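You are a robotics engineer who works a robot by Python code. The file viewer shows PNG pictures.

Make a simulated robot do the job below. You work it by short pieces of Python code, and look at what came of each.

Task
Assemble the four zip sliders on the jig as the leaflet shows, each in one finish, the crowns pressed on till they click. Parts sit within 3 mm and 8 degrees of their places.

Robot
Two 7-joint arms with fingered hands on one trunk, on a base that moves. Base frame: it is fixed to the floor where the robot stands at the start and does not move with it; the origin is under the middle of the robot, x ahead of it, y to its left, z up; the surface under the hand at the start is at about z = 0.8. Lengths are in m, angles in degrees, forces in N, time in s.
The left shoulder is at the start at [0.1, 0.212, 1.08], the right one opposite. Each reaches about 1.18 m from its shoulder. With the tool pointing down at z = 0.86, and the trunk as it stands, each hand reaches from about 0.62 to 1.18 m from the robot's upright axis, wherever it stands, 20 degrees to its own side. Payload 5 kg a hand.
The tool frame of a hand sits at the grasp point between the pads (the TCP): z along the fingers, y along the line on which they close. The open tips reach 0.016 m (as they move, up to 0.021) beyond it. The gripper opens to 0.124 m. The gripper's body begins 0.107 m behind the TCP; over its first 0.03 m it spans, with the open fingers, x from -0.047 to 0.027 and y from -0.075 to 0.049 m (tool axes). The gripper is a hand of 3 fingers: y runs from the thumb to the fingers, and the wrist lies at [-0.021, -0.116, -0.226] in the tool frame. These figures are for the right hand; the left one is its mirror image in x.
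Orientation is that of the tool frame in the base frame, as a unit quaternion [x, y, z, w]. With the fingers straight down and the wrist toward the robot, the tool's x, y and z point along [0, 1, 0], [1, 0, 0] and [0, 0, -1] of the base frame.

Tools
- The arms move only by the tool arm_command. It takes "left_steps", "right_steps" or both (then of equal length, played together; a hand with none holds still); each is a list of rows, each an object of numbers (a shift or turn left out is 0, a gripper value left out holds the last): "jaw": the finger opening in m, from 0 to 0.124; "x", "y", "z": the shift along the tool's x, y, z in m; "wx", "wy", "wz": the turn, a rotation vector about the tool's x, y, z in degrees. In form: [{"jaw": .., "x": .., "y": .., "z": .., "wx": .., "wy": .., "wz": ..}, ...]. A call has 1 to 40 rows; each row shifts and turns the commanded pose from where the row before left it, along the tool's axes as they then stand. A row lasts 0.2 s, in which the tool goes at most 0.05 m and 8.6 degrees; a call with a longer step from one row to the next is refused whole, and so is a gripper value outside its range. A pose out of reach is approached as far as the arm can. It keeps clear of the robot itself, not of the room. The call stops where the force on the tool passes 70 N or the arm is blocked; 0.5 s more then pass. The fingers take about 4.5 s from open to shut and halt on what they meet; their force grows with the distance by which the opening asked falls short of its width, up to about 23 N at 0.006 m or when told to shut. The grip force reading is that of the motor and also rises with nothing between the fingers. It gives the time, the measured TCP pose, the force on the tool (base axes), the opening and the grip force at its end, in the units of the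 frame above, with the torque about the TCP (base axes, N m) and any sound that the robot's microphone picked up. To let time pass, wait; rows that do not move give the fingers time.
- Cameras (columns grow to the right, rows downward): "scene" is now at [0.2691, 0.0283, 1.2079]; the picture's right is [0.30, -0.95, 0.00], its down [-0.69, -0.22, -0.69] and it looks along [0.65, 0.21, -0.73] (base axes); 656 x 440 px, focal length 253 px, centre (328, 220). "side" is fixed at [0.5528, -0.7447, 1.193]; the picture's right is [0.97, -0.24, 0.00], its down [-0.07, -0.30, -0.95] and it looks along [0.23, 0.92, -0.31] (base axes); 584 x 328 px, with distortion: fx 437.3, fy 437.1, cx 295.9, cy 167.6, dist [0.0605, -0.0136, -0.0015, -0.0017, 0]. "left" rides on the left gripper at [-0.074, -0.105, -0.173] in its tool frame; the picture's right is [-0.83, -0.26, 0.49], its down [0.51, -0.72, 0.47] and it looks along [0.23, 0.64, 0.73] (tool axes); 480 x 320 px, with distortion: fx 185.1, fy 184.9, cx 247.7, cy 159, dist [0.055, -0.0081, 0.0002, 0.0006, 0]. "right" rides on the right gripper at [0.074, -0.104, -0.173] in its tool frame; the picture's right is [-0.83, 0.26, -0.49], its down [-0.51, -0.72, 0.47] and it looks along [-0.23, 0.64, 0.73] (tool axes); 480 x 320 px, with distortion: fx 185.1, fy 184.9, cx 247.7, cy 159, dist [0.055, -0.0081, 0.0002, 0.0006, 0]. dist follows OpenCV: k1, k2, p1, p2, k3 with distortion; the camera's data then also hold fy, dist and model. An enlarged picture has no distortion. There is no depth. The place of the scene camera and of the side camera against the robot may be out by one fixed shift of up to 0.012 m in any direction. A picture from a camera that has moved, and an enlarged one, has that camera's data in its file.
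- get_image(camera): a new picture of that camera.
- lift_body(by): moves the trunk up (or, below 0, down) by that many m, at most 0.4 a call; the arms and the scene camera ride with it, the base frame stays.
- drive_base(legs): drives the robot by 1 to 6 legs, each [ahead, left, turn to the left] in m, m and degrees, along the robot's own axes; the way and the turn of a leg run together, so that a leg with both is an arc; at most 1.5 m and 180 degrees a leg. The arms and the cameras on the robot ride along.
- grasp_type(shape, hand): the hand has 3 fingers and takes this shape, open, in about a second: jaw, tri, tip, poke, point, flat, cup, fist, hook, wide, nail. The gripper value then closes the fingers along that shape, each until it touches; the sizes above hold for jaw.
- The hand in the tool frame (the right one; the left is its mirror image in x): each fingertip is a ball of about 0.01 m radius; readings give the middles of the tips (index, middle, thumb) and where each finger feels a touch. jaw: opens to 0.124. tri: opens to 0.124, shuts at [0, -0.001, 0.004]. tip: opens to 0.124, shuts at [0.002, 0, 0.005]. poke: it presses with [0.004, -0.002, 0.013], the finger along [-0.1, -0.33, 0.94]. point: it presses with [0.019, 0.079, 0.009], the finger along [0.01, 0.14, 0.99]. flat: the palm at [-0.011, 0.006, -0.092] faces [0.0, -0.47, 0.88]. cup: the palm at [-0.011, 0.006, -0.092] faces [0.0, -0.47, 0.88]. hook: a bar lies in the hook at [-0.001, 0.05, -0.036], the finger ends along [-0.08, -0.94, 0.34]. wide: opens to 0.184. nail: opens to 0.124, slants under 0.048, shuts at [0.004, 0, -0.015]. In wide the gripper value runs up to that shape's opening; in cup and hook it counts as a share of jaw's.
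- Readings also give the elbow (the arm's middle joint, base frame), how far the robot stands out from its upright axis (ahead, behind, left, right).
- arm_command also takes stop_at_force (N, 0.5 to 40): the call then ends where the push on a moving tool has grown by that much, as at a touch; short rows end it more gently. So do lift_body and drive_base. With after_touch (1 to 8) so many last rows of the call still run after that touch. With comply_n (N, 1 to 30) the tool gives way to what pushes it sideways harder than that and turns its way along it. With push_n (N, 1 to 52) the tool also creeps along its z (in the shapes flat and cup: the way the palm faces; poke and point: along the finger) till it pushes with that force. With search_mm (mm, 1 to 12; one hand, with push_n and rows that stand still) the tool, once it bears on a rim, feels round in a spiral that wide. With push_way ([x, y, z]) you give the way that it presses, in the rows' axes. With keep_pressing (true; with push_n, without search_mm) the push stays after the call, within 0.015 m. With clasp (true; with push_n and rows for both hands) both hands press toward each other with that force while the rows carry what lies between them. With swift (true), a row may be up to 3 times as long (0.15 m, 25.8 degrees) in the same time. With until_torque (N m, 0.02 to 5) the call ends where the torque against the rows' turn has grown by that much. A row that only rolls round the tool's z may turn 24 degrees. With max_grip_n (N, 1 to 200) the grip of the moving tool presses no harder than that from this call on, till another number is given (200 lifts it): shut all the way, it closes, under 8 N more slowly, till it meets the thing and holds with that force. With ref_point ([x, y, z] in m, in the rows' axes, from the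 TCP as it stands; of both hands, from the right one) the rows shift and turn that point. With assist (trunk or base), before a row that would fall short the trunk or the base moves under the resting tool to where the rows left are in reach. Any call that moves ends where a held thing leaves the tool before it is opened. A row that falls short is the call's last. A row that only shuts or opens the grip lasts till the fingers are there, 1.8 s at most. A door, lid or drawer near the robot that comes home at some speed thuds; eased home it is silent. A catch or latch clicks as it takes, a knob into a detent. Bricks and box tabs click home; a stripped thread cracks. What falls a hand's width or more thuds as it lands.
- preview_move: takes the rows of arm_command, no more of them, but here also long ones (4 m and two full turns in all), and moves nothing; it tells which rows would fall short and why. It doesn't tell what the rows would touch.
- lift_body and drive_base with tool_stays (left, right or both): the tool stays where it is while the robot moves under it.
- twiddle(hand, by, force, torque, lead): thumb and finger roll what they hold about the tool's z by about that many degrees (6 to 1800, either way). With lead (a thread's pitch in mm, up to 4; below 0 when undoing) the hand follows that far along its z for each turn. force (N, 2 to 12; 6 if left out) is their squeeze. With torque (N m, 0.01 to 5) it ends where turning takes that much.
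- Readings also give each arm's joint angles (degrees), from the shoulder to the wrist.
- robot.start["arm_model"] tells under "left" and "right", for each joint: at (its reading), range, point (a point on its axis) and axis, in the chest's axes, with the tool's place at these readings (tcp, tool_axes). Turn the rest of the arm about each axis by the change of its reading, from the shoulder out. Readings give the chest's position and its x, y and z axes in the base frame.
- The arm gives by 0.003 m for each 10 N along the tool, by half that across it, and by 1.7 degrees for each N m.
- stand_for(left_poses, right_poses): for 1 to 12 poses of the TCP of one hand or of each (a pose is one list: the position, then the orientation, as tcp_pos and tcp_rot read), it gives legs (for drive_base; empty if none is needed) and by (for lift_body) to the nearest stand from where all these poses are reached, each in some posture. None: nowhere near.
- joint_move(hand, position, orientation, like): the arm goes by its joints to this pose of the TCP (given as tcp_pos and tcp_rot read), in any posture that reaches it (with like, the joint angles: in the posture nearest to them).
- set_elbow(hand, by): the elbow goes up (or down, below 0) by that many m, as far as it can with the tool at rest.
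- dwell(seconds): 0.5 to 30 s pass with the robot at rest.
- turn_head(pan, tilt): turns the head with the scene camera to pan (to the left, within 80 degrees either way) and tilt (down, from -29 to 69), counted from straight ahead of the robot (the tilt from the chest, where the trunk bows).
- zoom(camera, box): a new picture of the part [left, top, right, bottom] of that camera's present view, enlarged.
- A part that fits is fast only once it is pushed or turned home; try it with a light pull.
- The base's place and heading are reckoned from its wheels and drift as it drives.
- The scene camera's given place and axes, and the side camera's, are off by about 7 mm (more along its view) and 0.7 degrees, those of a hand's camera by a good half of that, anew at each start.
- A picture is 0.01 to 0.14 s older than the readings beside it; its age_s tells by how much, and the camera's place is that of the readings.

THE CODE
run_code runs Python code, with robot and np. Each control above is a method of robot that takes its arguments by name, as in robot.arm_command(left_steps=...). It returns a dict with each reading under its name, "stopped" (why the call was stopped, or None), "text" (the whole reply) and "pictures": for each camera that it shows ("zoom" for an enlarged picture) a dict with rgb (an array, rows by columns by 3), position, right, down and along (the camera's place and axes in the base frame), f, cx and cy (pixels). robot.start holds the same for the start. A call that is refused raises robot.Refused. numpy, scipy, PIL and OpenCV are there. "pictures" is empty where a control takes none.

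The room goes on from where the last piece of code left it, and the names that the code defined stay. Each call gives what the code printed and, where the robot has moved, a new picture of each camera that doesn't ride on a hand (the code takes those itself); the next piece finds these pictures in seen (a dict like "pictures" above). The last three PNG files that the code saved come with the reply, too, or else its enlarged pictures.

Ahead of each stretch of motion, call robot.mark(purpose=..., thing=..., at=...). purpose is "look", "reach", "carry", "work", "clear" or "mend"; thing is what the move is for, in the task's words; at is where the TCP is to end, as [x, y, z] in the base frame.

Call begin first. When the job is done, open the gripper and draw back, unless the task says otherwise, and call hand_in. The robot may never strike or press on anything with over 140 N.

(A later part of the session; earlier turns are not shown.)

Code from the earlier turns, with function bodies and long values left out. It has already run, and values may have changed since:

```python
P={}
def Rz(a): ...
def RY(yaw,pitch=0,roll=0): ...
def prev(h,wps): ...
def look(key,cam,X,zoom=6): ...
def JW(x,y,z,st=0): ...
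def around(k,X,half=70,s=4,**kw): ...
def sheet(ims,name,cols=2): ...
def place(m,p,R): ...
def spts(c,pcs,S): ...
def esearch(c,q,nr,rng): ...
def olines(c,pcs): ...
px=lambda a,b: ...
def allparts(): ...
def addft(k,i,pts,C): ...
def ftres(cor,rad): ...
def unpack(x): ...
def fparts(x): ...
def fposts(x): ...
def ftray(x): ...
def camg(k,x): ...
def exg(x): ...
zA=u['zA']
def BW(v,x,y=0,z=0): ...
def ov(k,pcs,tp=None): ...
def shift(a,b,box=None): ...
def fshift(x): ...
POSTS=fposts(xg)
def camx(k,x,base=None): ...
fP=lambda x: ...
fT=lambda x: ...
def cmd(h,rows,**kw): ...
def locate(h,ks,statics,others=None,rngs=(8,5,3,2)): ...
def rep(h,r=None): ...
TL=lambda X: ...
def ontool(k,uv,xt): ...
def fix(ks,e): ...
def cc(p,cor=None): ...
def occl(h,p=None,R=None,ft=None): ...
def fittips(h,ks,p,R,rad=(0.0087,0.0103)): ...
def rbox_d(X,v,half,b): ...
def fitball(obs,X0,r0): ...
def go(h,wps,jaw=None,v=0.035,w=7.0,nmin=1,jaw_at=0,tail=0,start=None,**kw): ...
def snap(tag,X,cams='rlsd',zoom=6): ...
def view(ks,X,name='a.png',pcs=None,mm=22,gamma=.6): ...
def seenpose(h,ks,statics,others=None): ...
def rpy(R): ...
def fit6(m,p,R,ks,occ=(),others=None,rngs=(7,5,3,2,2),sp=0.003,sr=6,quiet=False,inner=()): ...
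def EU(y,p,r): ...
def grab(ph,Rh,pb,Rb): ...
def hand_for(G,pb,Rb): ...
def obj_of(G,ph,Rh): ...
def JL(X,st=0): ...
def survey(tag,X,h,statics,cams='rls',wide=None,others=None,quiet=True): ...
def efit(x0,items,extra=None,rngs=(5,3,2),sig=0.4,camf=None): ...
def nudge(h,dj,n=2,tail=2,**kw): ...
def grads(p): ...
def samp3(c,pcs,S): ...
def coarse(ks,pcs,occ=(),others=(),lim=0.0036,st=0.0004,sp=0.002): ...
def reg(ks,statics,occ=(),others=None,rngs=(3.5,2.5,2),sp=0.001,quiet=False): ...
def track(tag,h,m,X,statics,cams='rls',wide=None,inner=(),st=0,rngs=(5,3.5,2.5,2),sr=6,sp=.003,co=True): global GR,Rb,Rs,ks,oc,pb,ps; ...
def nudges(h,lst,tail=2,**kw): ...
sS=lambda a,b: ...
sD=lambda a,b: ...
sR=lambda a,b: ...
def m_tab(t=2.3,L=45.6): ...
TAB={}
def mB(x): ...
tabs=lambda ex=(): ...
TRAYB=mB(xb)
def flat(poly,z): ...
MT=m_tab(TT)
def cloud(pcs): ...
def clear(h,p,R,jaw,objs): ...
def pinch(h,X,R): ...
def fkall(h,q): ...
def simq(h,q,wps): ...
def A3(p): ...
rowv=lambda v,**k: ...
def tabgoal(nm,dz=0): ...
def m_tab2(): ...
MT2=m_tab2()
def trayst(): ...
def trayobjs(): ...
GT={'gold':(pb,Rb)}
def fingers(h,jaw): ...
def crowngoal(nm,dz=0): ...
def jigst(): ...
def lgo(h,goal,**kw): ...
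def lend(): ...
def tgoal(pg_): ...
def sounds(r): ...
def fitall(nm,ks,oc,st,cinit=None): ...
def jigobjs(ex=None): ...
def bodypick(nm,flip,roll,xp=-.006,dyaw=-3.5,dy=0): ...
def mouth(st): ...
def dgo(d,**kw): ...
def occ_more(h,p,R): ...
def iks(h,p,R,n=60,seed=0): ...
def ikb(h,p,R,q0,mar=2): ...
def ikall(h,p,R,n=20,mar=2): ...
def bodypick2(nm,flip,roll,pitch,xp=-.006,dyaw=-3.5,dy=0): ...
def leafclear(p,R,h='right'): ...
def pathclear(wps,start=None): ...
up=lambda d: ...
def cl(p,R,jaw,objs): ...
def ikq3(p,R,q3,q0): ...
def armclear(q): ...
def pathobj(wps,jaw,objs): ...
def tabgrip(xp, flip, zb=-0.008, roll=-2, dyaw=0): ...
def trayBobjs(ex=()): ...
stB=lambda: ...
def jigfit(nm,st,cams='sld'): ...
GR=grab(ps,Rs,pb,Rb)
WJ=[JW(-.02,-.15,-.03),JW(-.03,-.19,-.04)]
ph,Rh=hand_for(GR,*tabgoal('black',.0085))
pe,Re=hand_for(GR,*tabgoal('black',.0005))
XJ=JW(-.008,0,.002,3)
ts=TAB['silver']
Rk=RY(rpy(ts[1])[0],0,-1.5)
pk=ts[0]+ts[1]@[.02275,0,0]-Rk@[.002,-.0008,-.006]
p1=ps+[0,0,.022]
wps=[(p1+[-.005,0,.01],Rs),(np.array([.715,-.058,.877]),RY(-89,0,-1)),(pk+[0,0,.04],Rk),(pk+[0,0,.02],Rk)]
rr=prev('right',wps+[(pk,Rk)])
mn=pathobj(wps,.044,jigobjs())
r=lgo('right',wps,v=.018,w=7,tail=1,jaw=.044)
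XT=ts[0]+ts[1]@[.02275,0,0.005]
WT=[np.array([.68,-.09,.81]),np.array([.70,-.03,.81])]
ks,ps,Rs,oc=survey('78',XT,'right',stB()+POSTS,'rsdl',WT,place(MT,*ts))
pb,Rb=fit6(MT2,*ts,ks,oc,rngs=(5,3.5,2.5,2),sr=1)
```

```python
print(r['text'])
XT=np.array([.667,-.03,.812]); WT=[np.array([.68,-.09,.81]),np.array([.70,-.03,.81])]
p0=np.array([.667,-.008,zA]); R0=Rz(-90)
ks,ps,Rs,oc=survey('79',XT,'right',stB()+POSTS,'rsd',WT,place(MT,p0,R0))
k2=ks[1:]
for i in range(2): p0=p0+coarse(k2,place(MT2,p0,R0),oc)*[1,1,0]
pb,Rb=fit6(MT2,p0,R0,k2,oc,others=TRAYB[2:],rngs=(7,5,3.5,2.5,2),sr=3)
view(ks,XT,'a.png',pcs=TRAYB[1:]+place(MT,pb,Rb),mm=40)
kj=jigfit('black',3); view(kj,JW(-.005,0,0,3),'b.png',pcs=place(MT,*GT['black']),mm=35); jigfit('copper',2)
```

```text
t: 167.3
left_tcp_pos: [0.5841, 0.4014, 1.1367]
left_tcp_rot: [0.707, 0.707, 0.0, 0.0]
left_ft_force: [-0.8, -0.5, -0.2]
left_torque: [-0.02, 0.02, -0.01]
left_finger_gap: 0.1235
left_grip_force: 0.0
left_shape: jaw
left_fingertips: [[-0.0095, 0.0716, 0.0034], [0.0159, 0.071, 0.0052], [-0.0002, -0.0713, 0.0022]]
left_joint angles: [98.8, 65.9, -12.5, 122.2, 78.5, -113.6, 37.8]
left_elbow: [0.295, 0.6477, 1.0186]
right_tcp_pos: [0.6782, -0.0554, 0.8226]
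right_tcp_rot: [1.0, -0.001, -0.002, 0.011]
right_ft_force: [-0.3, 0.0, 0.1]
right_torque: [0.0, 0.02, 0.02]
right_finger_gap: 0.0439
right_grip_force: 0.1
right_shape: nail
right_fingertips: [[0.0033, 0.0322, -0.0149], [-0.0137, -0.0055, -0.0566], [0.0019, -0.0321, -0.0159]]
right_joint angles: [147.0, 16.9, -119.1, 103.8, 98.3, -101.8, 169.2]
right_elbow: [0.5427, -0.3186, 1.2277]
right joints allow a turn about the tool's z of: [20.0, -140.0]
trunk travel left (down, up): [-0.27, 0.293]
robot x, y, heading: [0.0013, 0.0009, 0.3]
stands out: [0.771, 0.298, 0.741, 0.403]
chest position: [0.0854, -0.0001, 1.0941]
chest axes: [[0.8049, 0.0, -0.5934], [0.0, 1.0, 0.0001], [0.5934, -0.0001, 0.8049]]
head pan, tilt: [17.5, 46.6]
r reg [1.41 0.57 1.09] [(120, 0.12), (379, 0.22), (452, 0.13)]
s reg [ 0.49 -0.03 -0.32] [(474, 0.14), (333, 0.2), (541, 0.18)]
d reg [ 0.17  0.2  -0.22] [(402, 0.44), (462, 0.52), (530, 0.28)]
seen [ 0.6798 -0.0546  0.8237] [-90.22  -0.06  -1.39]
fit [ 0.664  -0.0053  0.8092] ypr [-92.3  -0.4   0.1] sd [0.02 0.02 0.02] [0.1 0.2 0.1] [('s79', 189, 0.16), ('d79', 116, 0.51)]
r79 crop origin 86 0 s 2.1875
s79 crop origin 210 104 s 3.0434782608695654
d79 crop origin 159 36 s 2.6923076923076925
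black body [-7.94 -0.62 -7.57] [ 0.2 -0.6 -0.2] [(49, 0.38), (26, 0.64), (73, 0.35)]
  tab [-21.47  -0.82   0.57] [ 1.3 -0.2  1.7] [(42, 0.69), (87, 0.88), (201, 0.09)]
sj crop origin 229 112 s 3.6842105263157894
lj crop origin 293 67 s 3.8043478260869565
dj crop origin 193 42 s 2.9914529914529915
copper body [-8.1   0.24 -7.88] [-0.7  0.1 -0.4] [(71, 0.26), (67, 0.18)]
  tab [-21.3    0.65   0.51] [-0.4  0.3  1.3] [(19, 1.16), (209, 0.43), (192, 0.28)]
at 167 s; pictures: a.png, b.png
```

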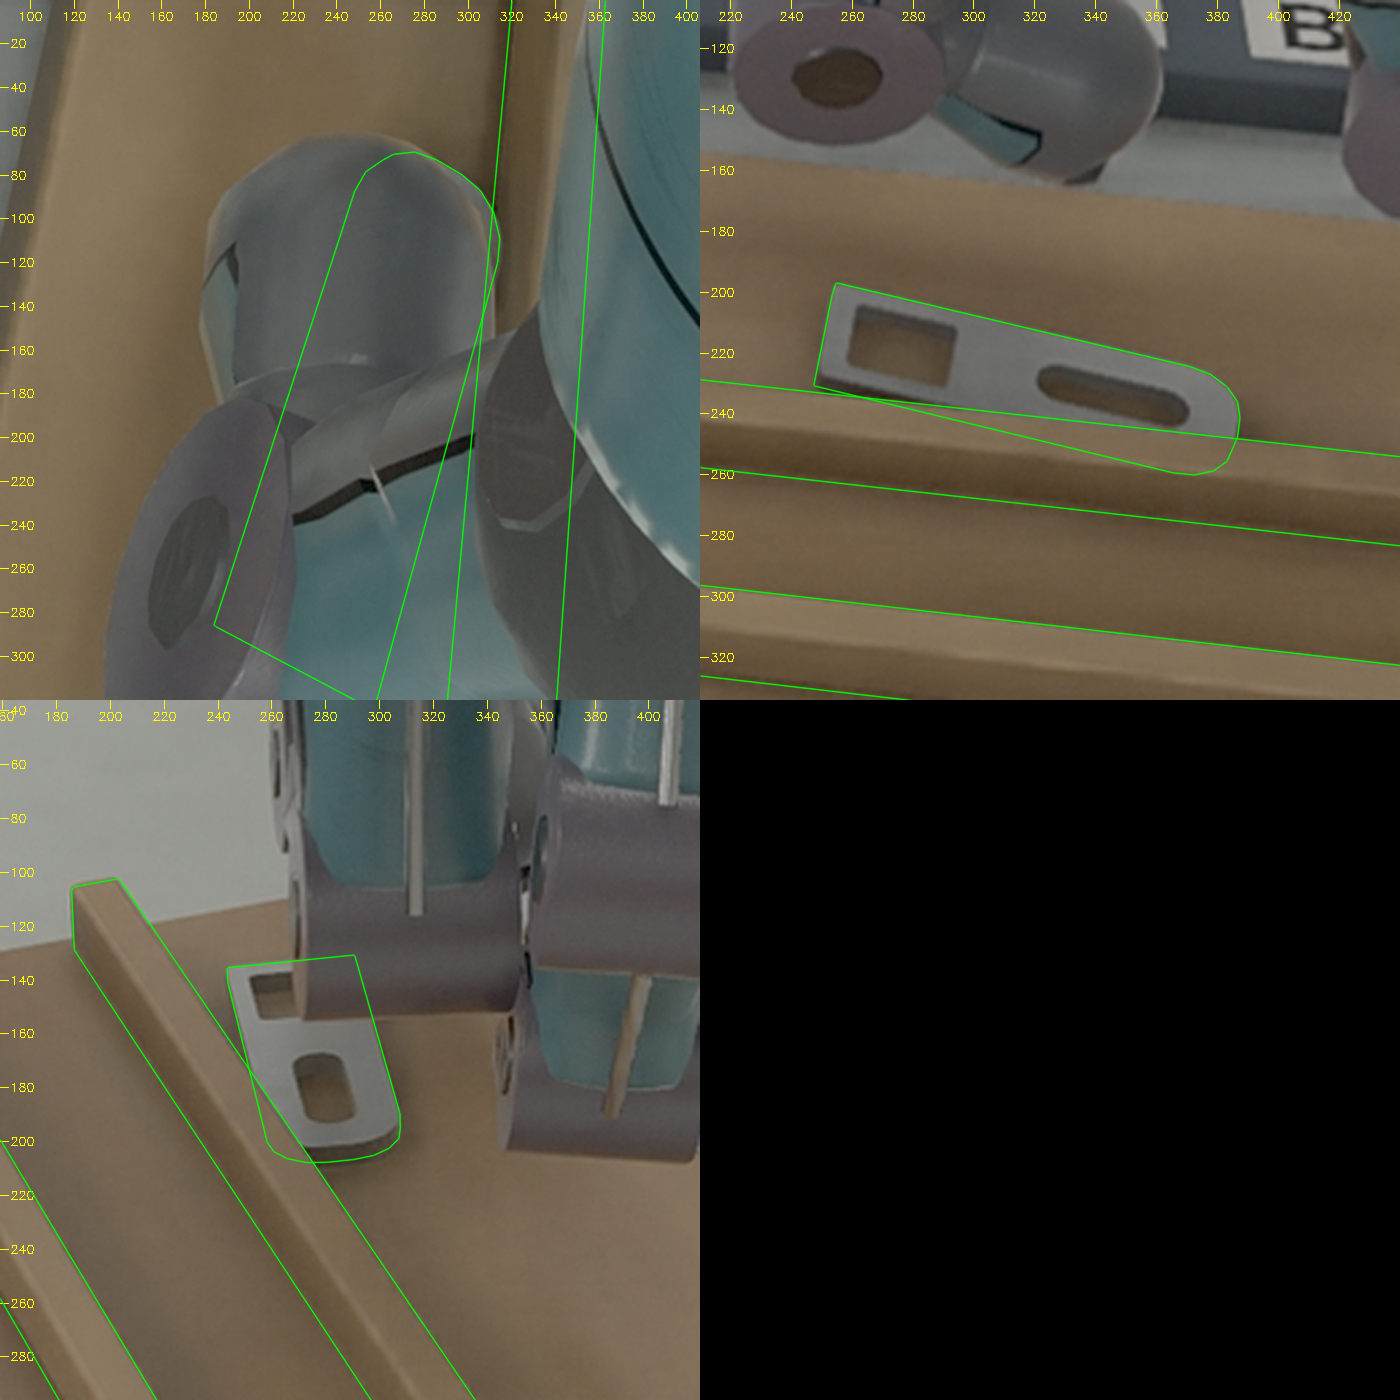

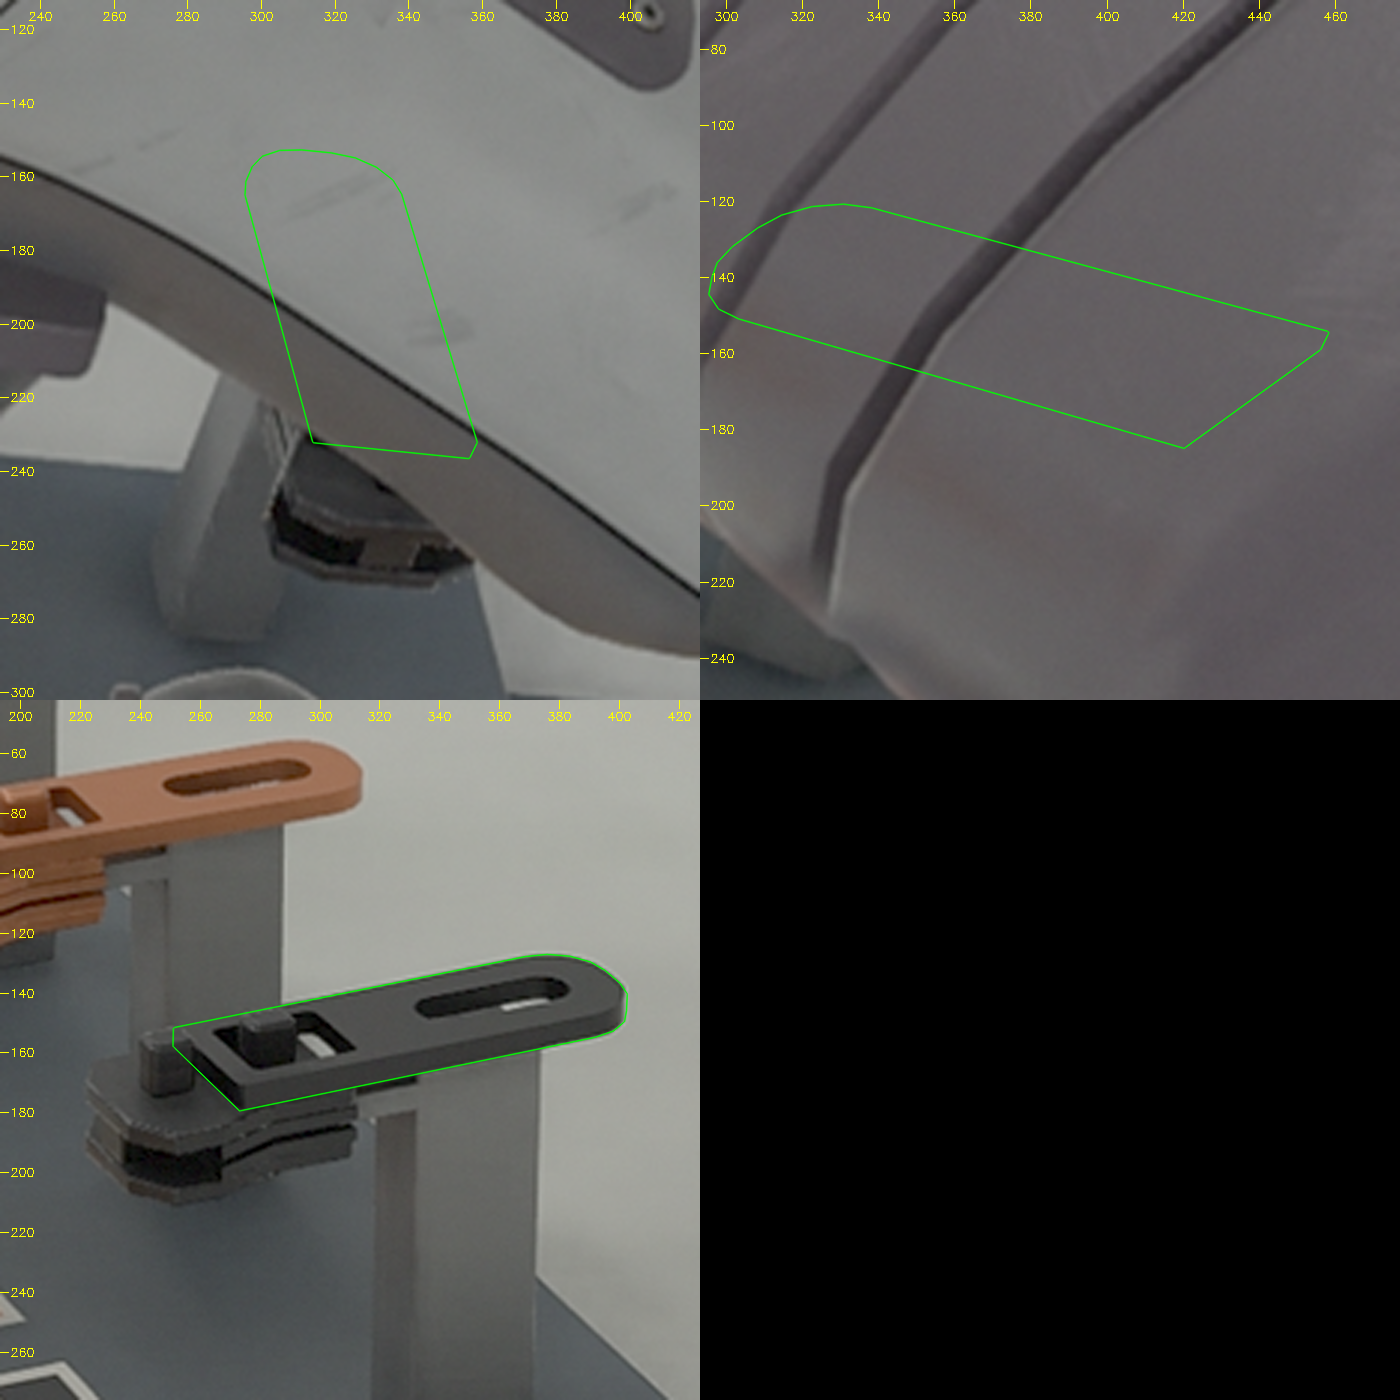

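```python
TAB['silver']=(np.r_[pb[:2],zA],Rz(-92.3)); ts=TAB['silver']
Xi=ps+Rs@[.0033,.027,-.008]
look('ri','right',Xi,6); P['ri']['position']=P['ri']['position']+(P['r79']['position']-P['r79']['pos0'])
c=cc('ri')
pts=[[x,y,-.006] for x in(-.002,.002,.006,.010) for y in(.024,.026)]
ln=[(np.array([ps+Rs@[x,.022,-.006],ps+Rs@[x,.026,-.006]]),.00005) for x in(-.002,.002,.006,.010)]+[(np.array([ps+Rs@[-.004,.024,-.006],ps+Rs@[.012,.024,-.006]]),.00005)]
F=fingers('right',.044); caps=[(np.array([ps+Rs@a,ps+Rs@b]),r_) for a,b,r_ in F.values()]
ims=[around('ri',Xi,80,s=700/160,lines=olines(c,ln+caps[:1]),gamma=.6),around('ri',Xi,80,s=700/160,gamma=.6),around('d78',Xi,100,s=3.5,lines=olines(cc('d78'),caps),gamma=.6),around('s78',Xi,100,s=3.5,lines=olines(cc('s78'),caps),gamma=.6)]
sheet(ims,'a.png')
print(TRAYB[2])
```

```text
ri crop origin 161 85 s 4.375
ri crop origin 161 85 s 4.375
d78 crop origin 213 54 s 3.5
s78 crop origin 329 103 s 3.5
(array([[ 0.6626, -0.1341,  0.8091],
       [ 0.6674, -0.1334,  0.8091],
       [ 0.6456,  0.0093,  0.8091],
       [ 0.6409,  0.0086,  0.8091],
       [ 0.6626, -0.1341,  0.8165],
       [ 0.6674, -0.1334,  0.8165],
       [ 0.6456,  0.0093,  0.8165],
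       [ 0.6409,  0.0086,  0.8165]]), 0.0006)
at 167 s; pictures: a.png
```

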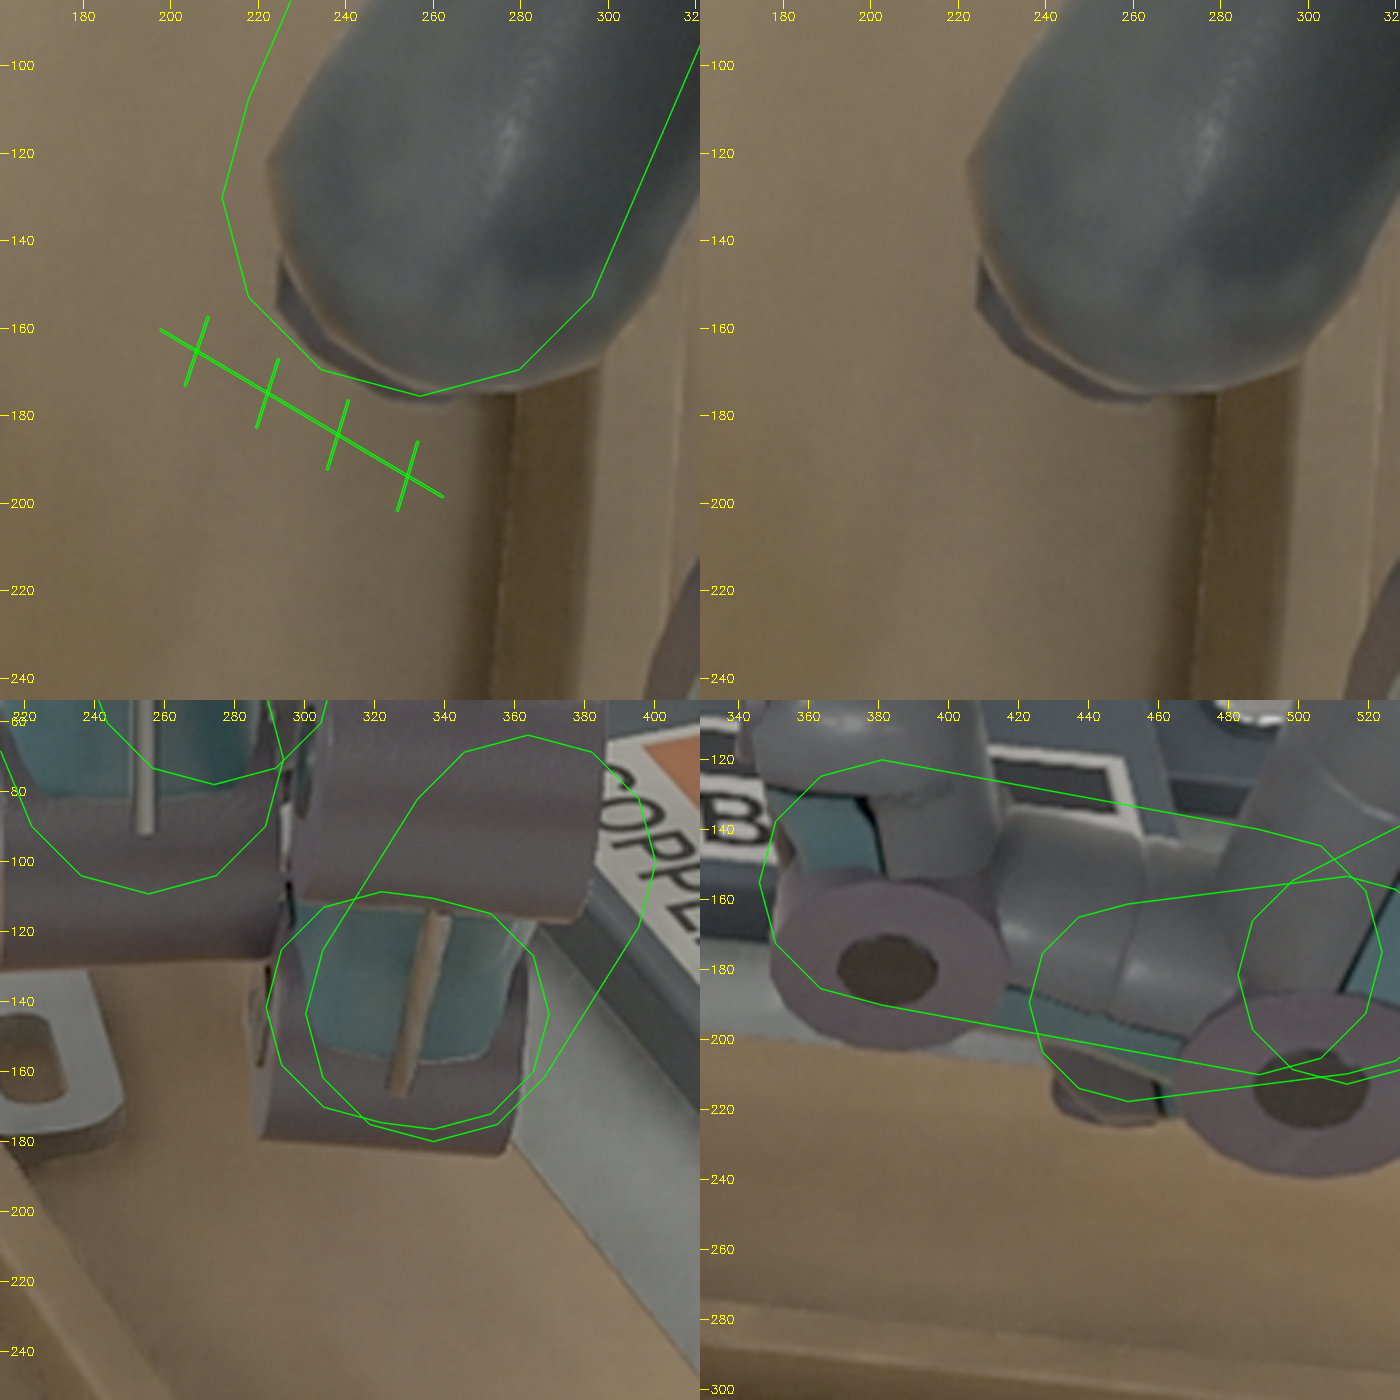

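```python
ra=np.array([.6674,-.1334,0]); rb=np.array([.6456,.0093,0]); rd=(rb-ra)/np.linalg.norm(rb-ra); rn=np.array([rd[1],-rd[0],0])
rdist=lambda X:((X-ra)@rn-.0006)*1000
ts=TAB['silver']; print('tab ends from rail',rdist(ts[0]),rdist(ts[0]+ts[1]@[.0455,0,0]))
def silverpick(dr=10.6):
    Rk=RY(-88.0,0,-.6); c=ts[0]+ts[1]@[.02275,0,0]; pk=c-Rk@[.001,.0007,-.0057]
    pk=pk+Rk[:,0]*(dr-rdist(pk+Rk@[.0027,.0322,-.015]))/1000; return pk,Rk
pk,Rk=silverpick(); print(pk)
robot.mark(purpose='reach',thing='silver pull tab',at=A3(pk))
r=lgo('right',[(pk+[.004,-.003,.015],Rk),(pk+[.001,0,.0055],Rk)],v=.008,tail=1,stop_at_force=4); sounds(r)
ks,ps,Rs,oc=survey('80',XT,'right',stB()+POSTS,'rsd',WT,place(MT,*ts)); lend()
pb,Rb=fit6(MT2,*ts,ks,oc,others=TRAYB[2:],rngs=(4,3,2.5,2),sr=1); GR=grab(ps,Rs,pb,Rb)
print('ends in tool',GR[0]*1000,(GR[0]+GR[1]@[.0455,0,0])*1000,'index from rail',rdist(ps+Rs@[.0027,.0322,-.015]))
view(ks,XT,'a.png',pcs=TRAYB[1:]+place(MT,pb,Rb),mm=45)
```

```text
tab ends from rail 15.346566820322264 6.675819668833565
[ 0.6636 -0.0274  0.8034]
right t 169.4 stop None p [ 0.6631 -0.0278  0.8076] ypr [-88.29  -0.12  -1.04] F [-0.1, 0.9, -0.3] gap 0.0439 grip 0.1 
  tips [[0.0033, 0.0322, -0.0149], [-0.0137, -0.0055, -0.0566], [0.0019, -0.0321, -0.0159]] q [145.7, 14.4, -118.5, 104.4, 98.0, -101.0, 171.0]
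  text: []
r reg [2.07 0.01 1.3 ] [(130, 0.27), (350, 0.18), (521, 0.21)]
s reg [ 0.44 -0.1  -0.26] [(366, 0.17), (270, 0.23), (406, 0.17)]
d reg [-0.03 -0.3   0.15] [(496, 0.26), (470, 0.37), (632, 0.17)]
seen [ 0.6651 -0.0278  0.8089] [-88.29  -0.12  -1.04]
move err [ 0.49 -0.49 -0.04] [-0.42  0.17 -0.3 ] dq [-1.3 -2.5  0.6  0.6 -0.3  0.8  1.8]
fit [ 0.6635 -0.0053  0.8095] ypr [-91.7  -0.1   0.3] sd [0.01 0.02 0.02] [0.1 0.2 0. ] [('r80', 223, 0.24), ('s80', 126, 0.16), ('d80', 19, 0.69)]
ends in tool [ -0.9653 -22.5346  -1.0814] [-3.6544 22.88   -0.353 ] index from rail 11.948966220295997
r80 crop origin 85 0 s 2.1875
s80 crop origin 195 89 s 2.6923076923076925
d80 crop origin 144 20 s 2.3972602739726026
at 169 s; pictures: scene, side, a.png
```

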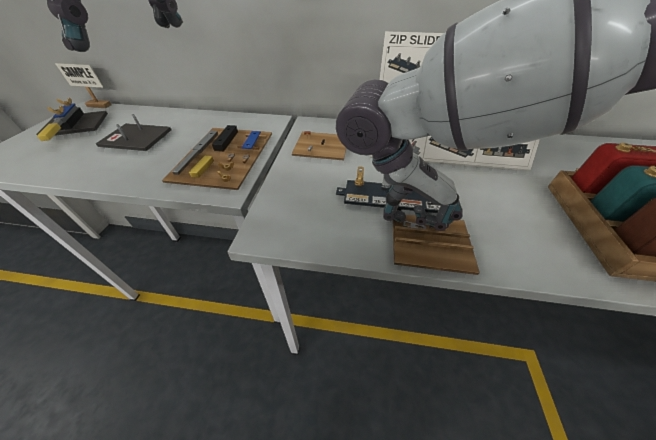

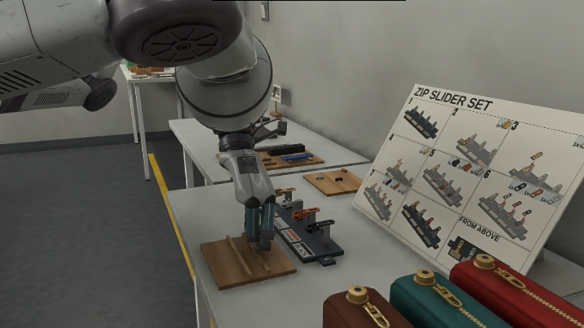

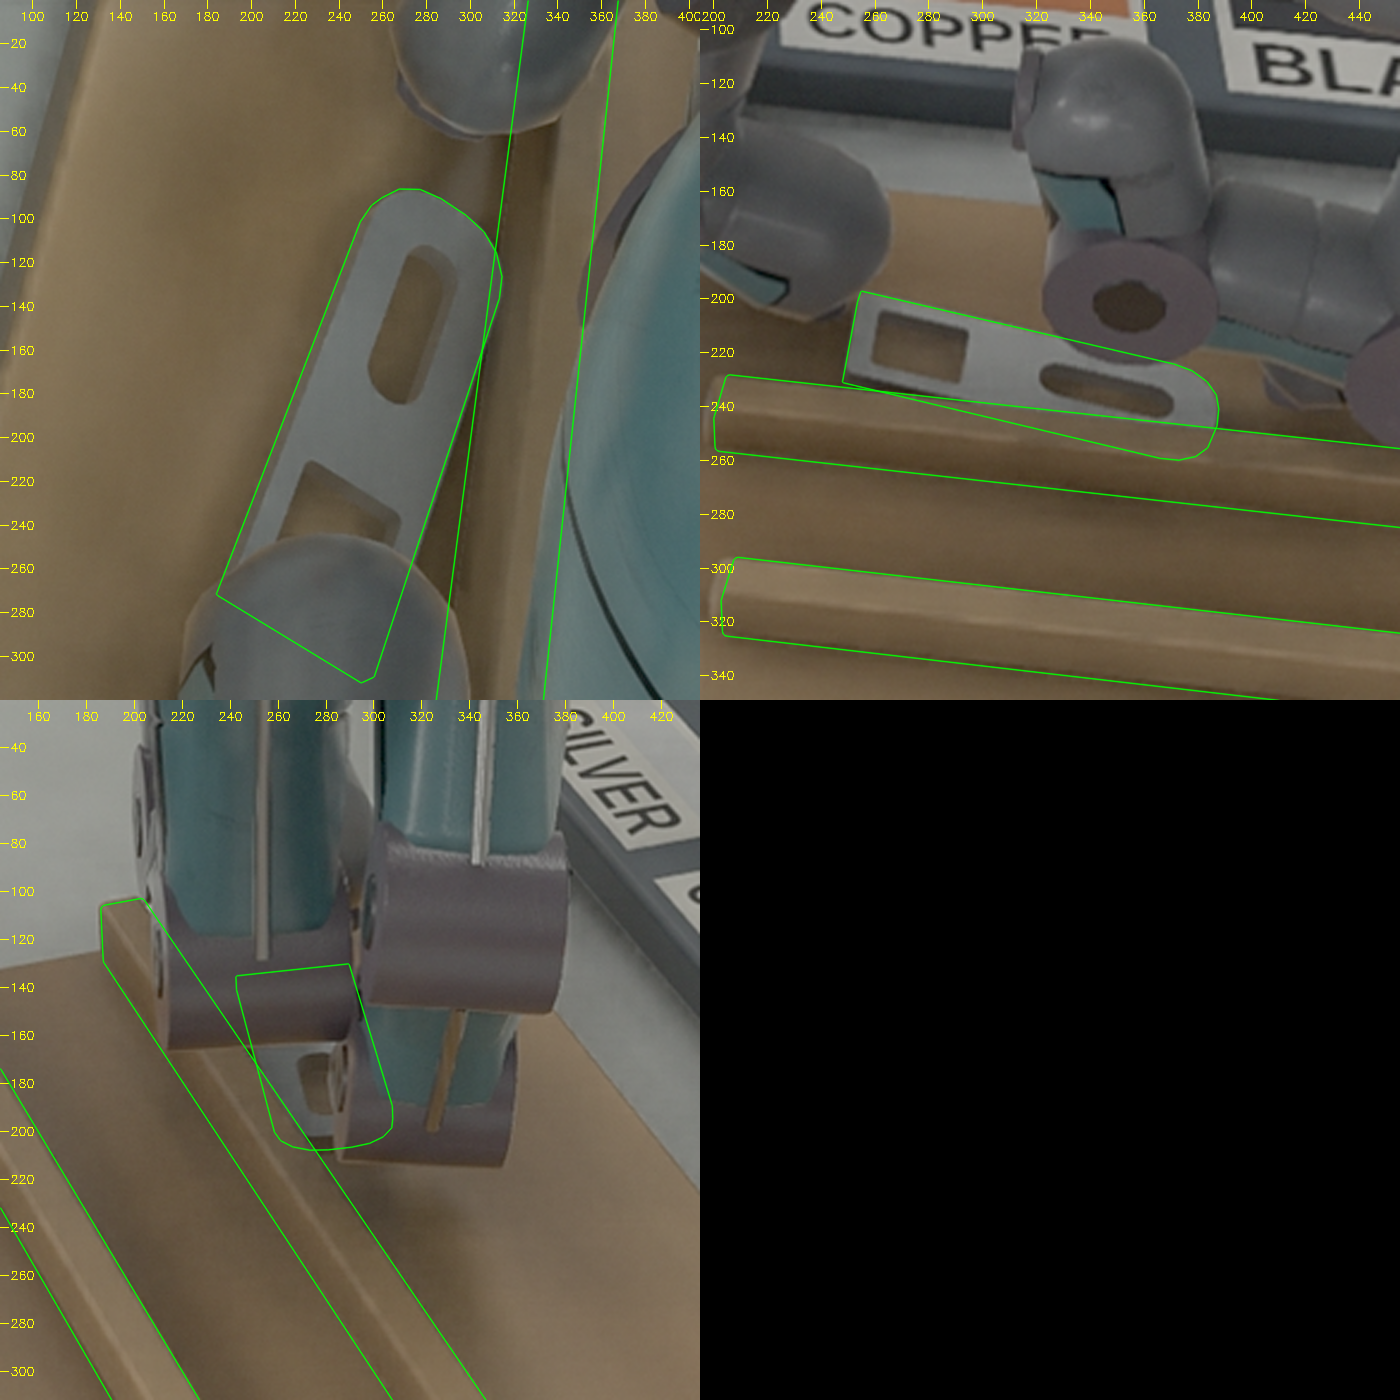

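```python
r=cmd('right',[{'x':-.001,'y':-.0003,'z':.0018},{'x':-.0005,'y':-.0002,'z':.0017},{'z':.001},{'x':0.0}],stop_at_force=3); sounds(r)
r=cmd('right',[{'x':0.0}]*3,push_n=2.5); sounds(r); print(r['right_torque'])
ks,ps,Rs,oc=survey('81',XT,'right',stB()+POSTS,'rsd',WT,place(MT,*ts))
pb,Rb=fit6(MT2,pb,Rb,ks,oc,others=TRAYB[2:],rngs=(4,3,2.5,2),sr=1); GR=grab(ps,Rs,pb,Rb)
print('ends in tool',GR[0]*1000,(GR[0]+GR[1]@[.0455,0,0])*1000,'index from rail',rdist(ps+Rs@[.0027,.0322,-.015]))
view(ks,XT,'a.png',pcs=TRAYB[1:]+place(MT,pb,Rb),mm=45)
```

```text
right t 170.4 stop None p [ 0.6629 -0.0264  0.8047] ypr [-88.31  -0.26  -1.  ] F [0.1, -0.1, -0.3] gap 0.0439 grip 0.0 
  tips [[0.0033, 0.0322, -0.0149], [-0.0137, -0.0055, -0.0566], [0.0019, -0.0321, -0.0159]] q [145.3, 14.3, -118.6, 104.5, 97.8, -100.8, 171.3]
  text: []
right t 171.2 stop None p [ 0.6633 -0.0275  0.8038] ypr [-88.39  -0.07  -1.08] F [0.0, 0.0, 1.4] gap 0.0439 grip 0.1 
  tips [[0.0033, 0.0322, -0.0149], [-0.0137, -0.0055, -0.0566], [0.0019, -0.0321, -0.0159]] q [145.2, 14.3, -118.6, 104.5, 97.7, -100.8, 171.4]
  extra {'right_mean force': [0.35, -0.18, 1.18], 'right_touch': [[0.0085, 0.027, -0.0042], None, None]}
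  text: []
[-0.08, -0.01, -0.03]
r reg [ 0.32  0.25 -0.22] [(127, 0.14), (361, 0.22), (508, 0.14)]
s reg [ 0.26 -0.07 -0.11] [(413, 0.17), (295, 0.18), (445, 0.14)]
d reg [-0.04 -0.33  0.16] [(495, 0.26), (463, 0.37), (622, 0.17)]
seen [ 0.6636 -0.0272  0.8036] [-88.39  -0.07  -1.08]
fit [ 0.6635 -0.0051  0.8095] ypr [-91.8  -0.2   0.4] sd [0.02 0.03 0.03] [0.1 0.2 0. ] [('r81', 236, 0.25), ('s81', 64, 0.3), ('d81', 3, 0.23)]
ends in tool [  0.5143 -21.9758  -6.3348] [-2.1628 23.4402 -5.6471] index from rail 10.481236626836258
r81 crop origin 82 0 s 2.1875
s81 crop origin 195 89 s 2.6923076923076925
d81 crop origin 144 20 s 2.3972602739726026
at 171 s; pictures: scene, side, a.png
```

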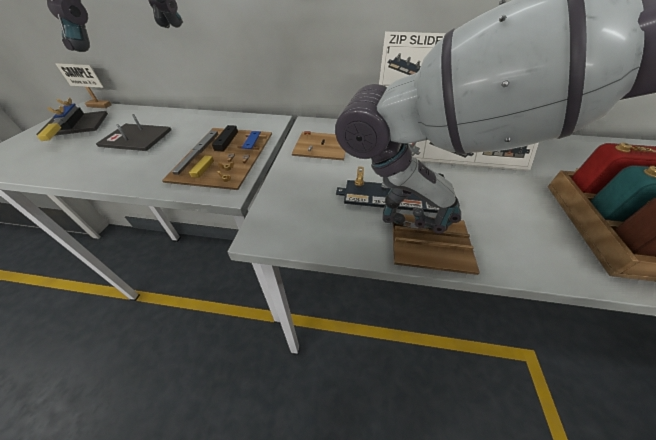

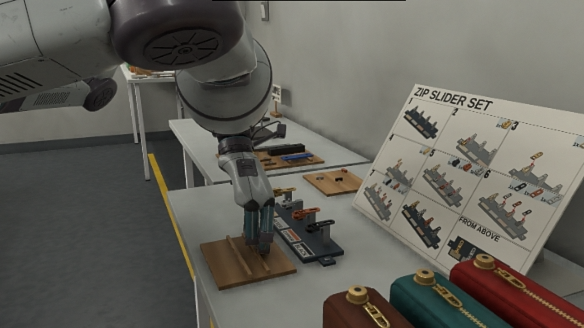

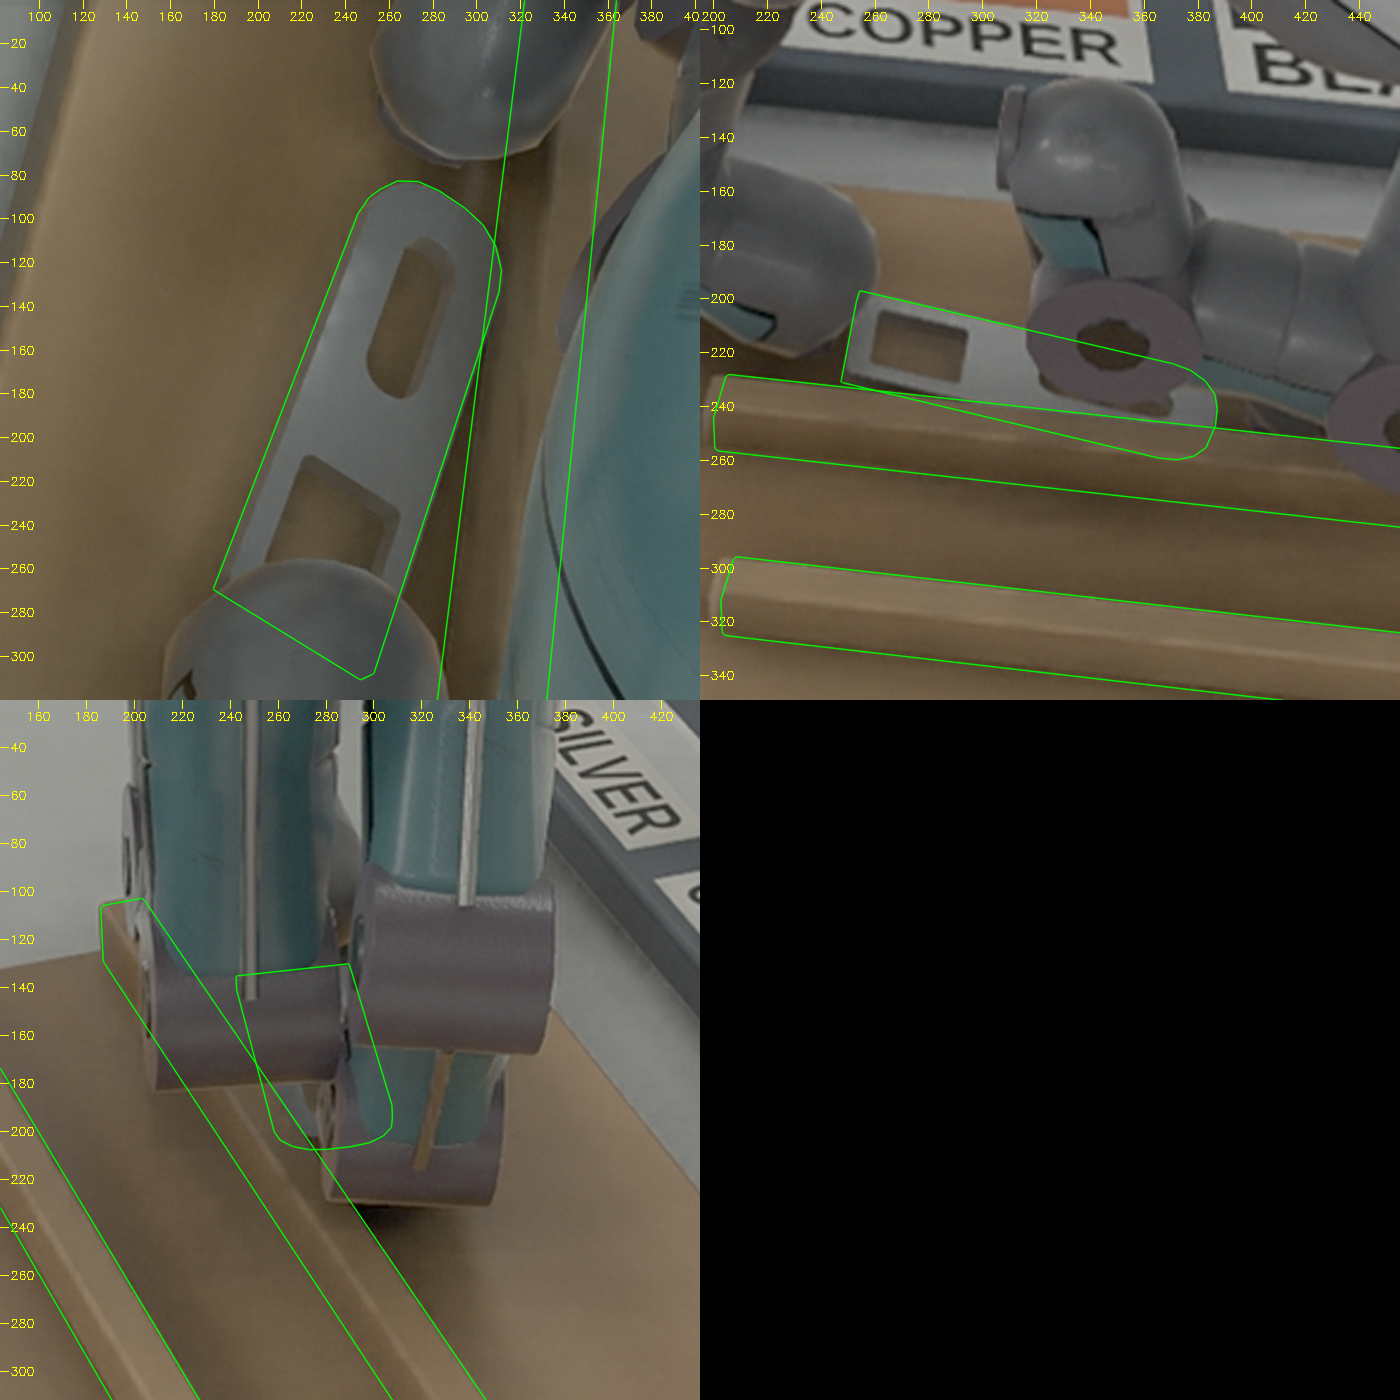

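```python
r=cmd('right',[{'wx':-.8,'z':.0004},{'x':0.0},{'x':0.0}],push_n=3.5); sounds(r); print(r['right_torque'])
t=r.get('right_touch') or [None]*3
if t[2] is not None:
    r=cmd('right',[{'jaw':0.0},{'x':0.0}],push_n=3,max_grip_n=5); sounds(r)
ks,ps,Rs,oc=survey('82',XT,'right',stB()+POSTS,'rsd',WT,place(MT,*ts))
pb,Rb=fit6(MT2,pb,Rb,ks,oc,others=TRAYB[2:],rngs=(7,5,3,2.5,2),sr=2); GR=grab(ps,Rs,pb,Rb)
print('ends in tool',GR[0]*1000,(GR[0]+GR[1]@[.0455,0,0])*1000,'index from rail',rdist(ps+Rs@[.0027,.0322,-.015]))
view(ks[:2],XT,'a.png',pcs=place(MT,pb,Rb),mm=45)
```

```text
right t 172.1 stop None p [ 0.6621 -0.0281  0.804 ] ypr [-88.31   0.13  -1.77] F [0.5, -0.1, 3.4] gap 0.0434 grip 0.1 
  tips [[0.0033, 0.0322, -0.0149], [-0.0137, -0.0055, -0.0566], [0.0024, -0.0324, -0.0164]] q [145.2, 14.0, -118.8, 104.4, 97.6, -101.2, 171.6]
  extra {'right_mean force': [0.4, 0.12, 3.76], 'right_touch': [[0.0081, 0.0266, -0.004], None, [0.002, -0.0322, -0.0063]]}
  text: []
[-0.12, -0.04, -0.03]
right t 173.4 stop None p [ 0.662  -0.0278  0.8039] ypr [-88.27   0.11  -1.73] F [-0.6, -0.7, 3.1] gap 0.0389 grip 4.7 
  tips [[0.0038, 0.0291, -0.0157], [-0.0124, -0.005, -0.0648], [0.0026, -0.0299, -0.0162]] q [145.2, 14.0, -118.8, 104.4, 97.6, -101.2, 171.6]
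  extra {'right_mean force': [-0.4, -0.43, 3.22], 'right_touch': [[-0.0008, 0.022, -0.0062], None, [-0.0018, -0.0232, -0.0059]]}
  text: []
r reg [ 1.39  0.64 -0.45] [(127, 0.22), (346, 0.18), (492, 0.21)]
s reg [ 0.32 -0.12 -0.09] [(345, 0.26), (240, 0.28), (383, 0.29)]
d reg [ 0.01 -0.13  0.07] [(512, 0.26), (477, 0.39), (642, 0.18)]
seen [ 0.6634 -0.0272  0.8034] [-88.27   0.11  -1.73]
fit [ 0.6627 -0.0059  0.8096] ypr [-90.2  -3.4  -0.3] sd [0.01 0.03 0.03] [0.1 0.2 0.1] [('r82', 176, 0.09), ('s82', 102, 0.49), ('d82', 8, 0.9)]
ends in tool [ -0.0517 -21.1691  -6.8429] [-1.5704 24.2865 -8.1592] index from rail 10.32780529635453
r82 crop origin 87 0 s 2.1875
s82 crop origin 195 89 s 2.6923076923076925
at 173 s; pictures: scene, side, a.png
```

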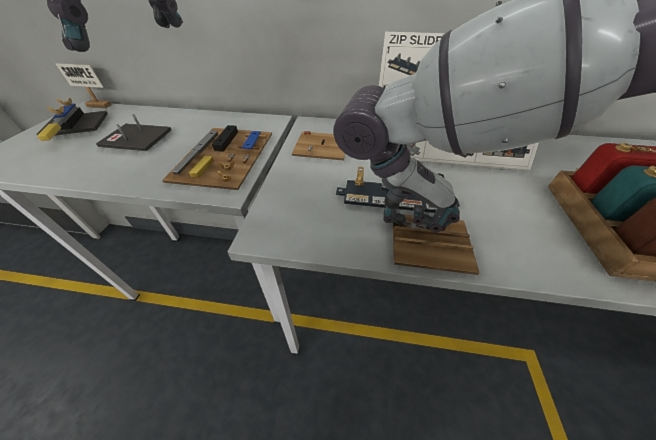

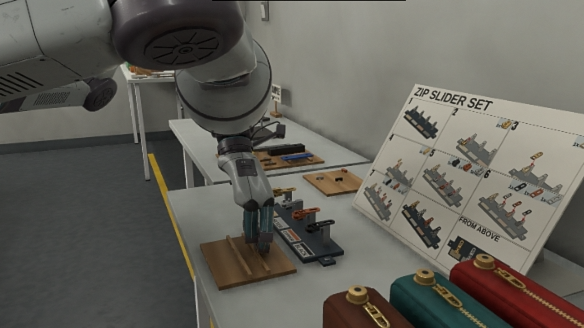

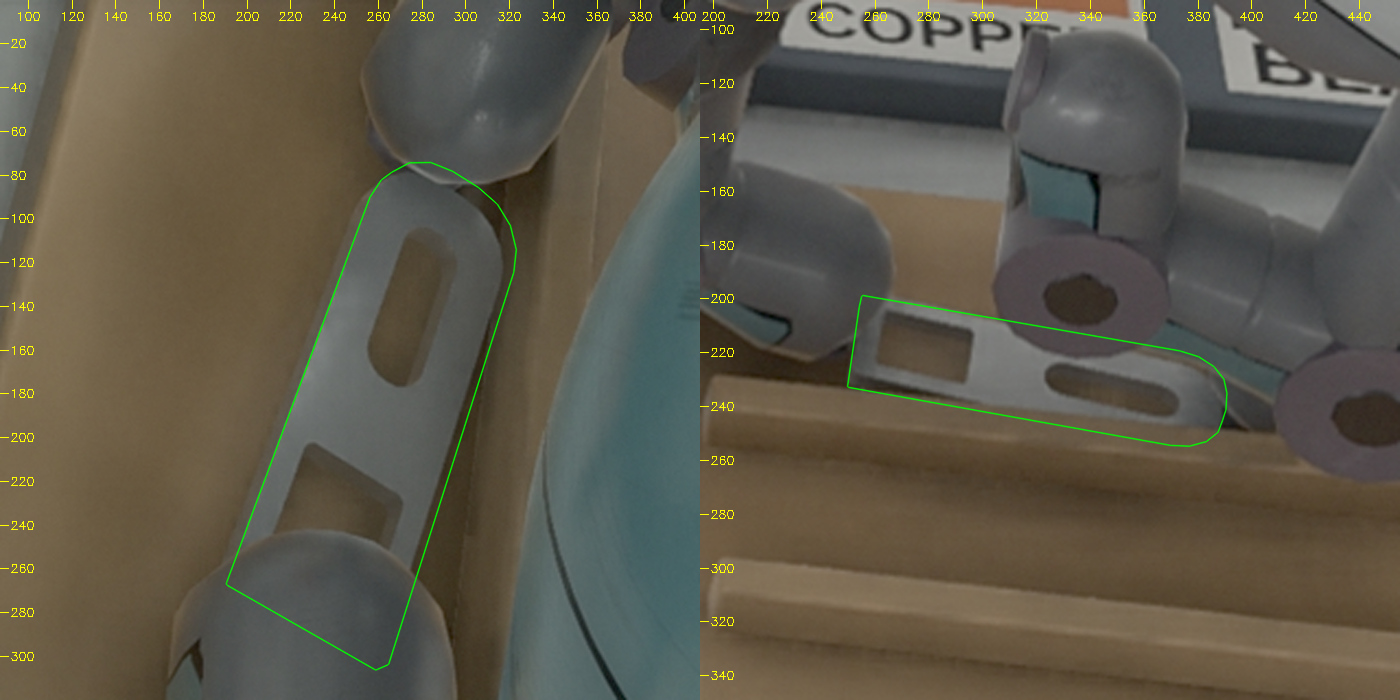

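```python
GR=grab(ps,Rs,np.array([.6637,-.0056,.8093]),Rz(-91))
robot.mark(purpose='carry',thing='silver pull tab',at=A3(hand_for(GR,*tabgoal('silver',.004))[0]))
r=nudges('right',[(.2,0,2.5),(.8,0,5),(2,0,8)],tail=0); sounds(r)
track('83','right',MT2,XT+[0,0,.014],stB()+POSTS,cams='rs',wide=WT,sr=3)
print('ends in tool',GR[0]*1000,(GR[0]+GR[1]@[.0455,0,0])*1000)
view(ks,XT+[0,0,.014],'a.png',pcs=place(MT,pb,Rb),mm=40)
```

```text
right t 174.4 stop None p [ 0.664  -0.0286  0.8181] ypr [-88.26  -0.1   -1.58] F [-0.6, 0.0, 0.1] gap 0.0381 grip 4.2 
  tips [[0.004, 0.0294, -0.0138], [-0.0131, -0.0035, -0.0688], [0.0033, -0.0296, -0.0161]] q [146.1, 14.4, -118.0, 104.3, 98.3, -102.0, 170.8]
  extra {'right_touch': [[-0.003, 0.0227, -0.0068], None, [-0.0017, -0.0227, -0.0063]]}
  text: []
r reg [ 1.85  1.02 -0.4 ] [(124, 0.32), (367, 0.13), (516, 0.17)]
s reg [-0.76 -0.17  0.8 ] [(355, 0.23), (218, 0.22), (366, 0.23)]
seen [ 0.6659 -0.0276  0.8177] [-88.26  -0.1   -1.58]
fit [ 0.6662 -0.0064  0.8232] ypr [-91.7  -0.3   1.9] sd [0.01 0.02 0.01] [0.1 0.1 0. ] [('r83', 243, 0.45), ('s83', 255, 0.26)]
pred [ -98.05 -102.88  -30.05] [-99.8   0.1  -0.2] fit [ -98.09 -103.26  -30.42] [-100.5   -0.3    1.9]
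ends in tool [  0.9279 -21.0295  -6.1395] [-1.8002 24.3777 -5.1413]
r83 crop origin 91 0 s 2.1875
s83 crop origin 212 104 s 2.9914529914529915
at 174 s; pictures: scene, side, a.png
```

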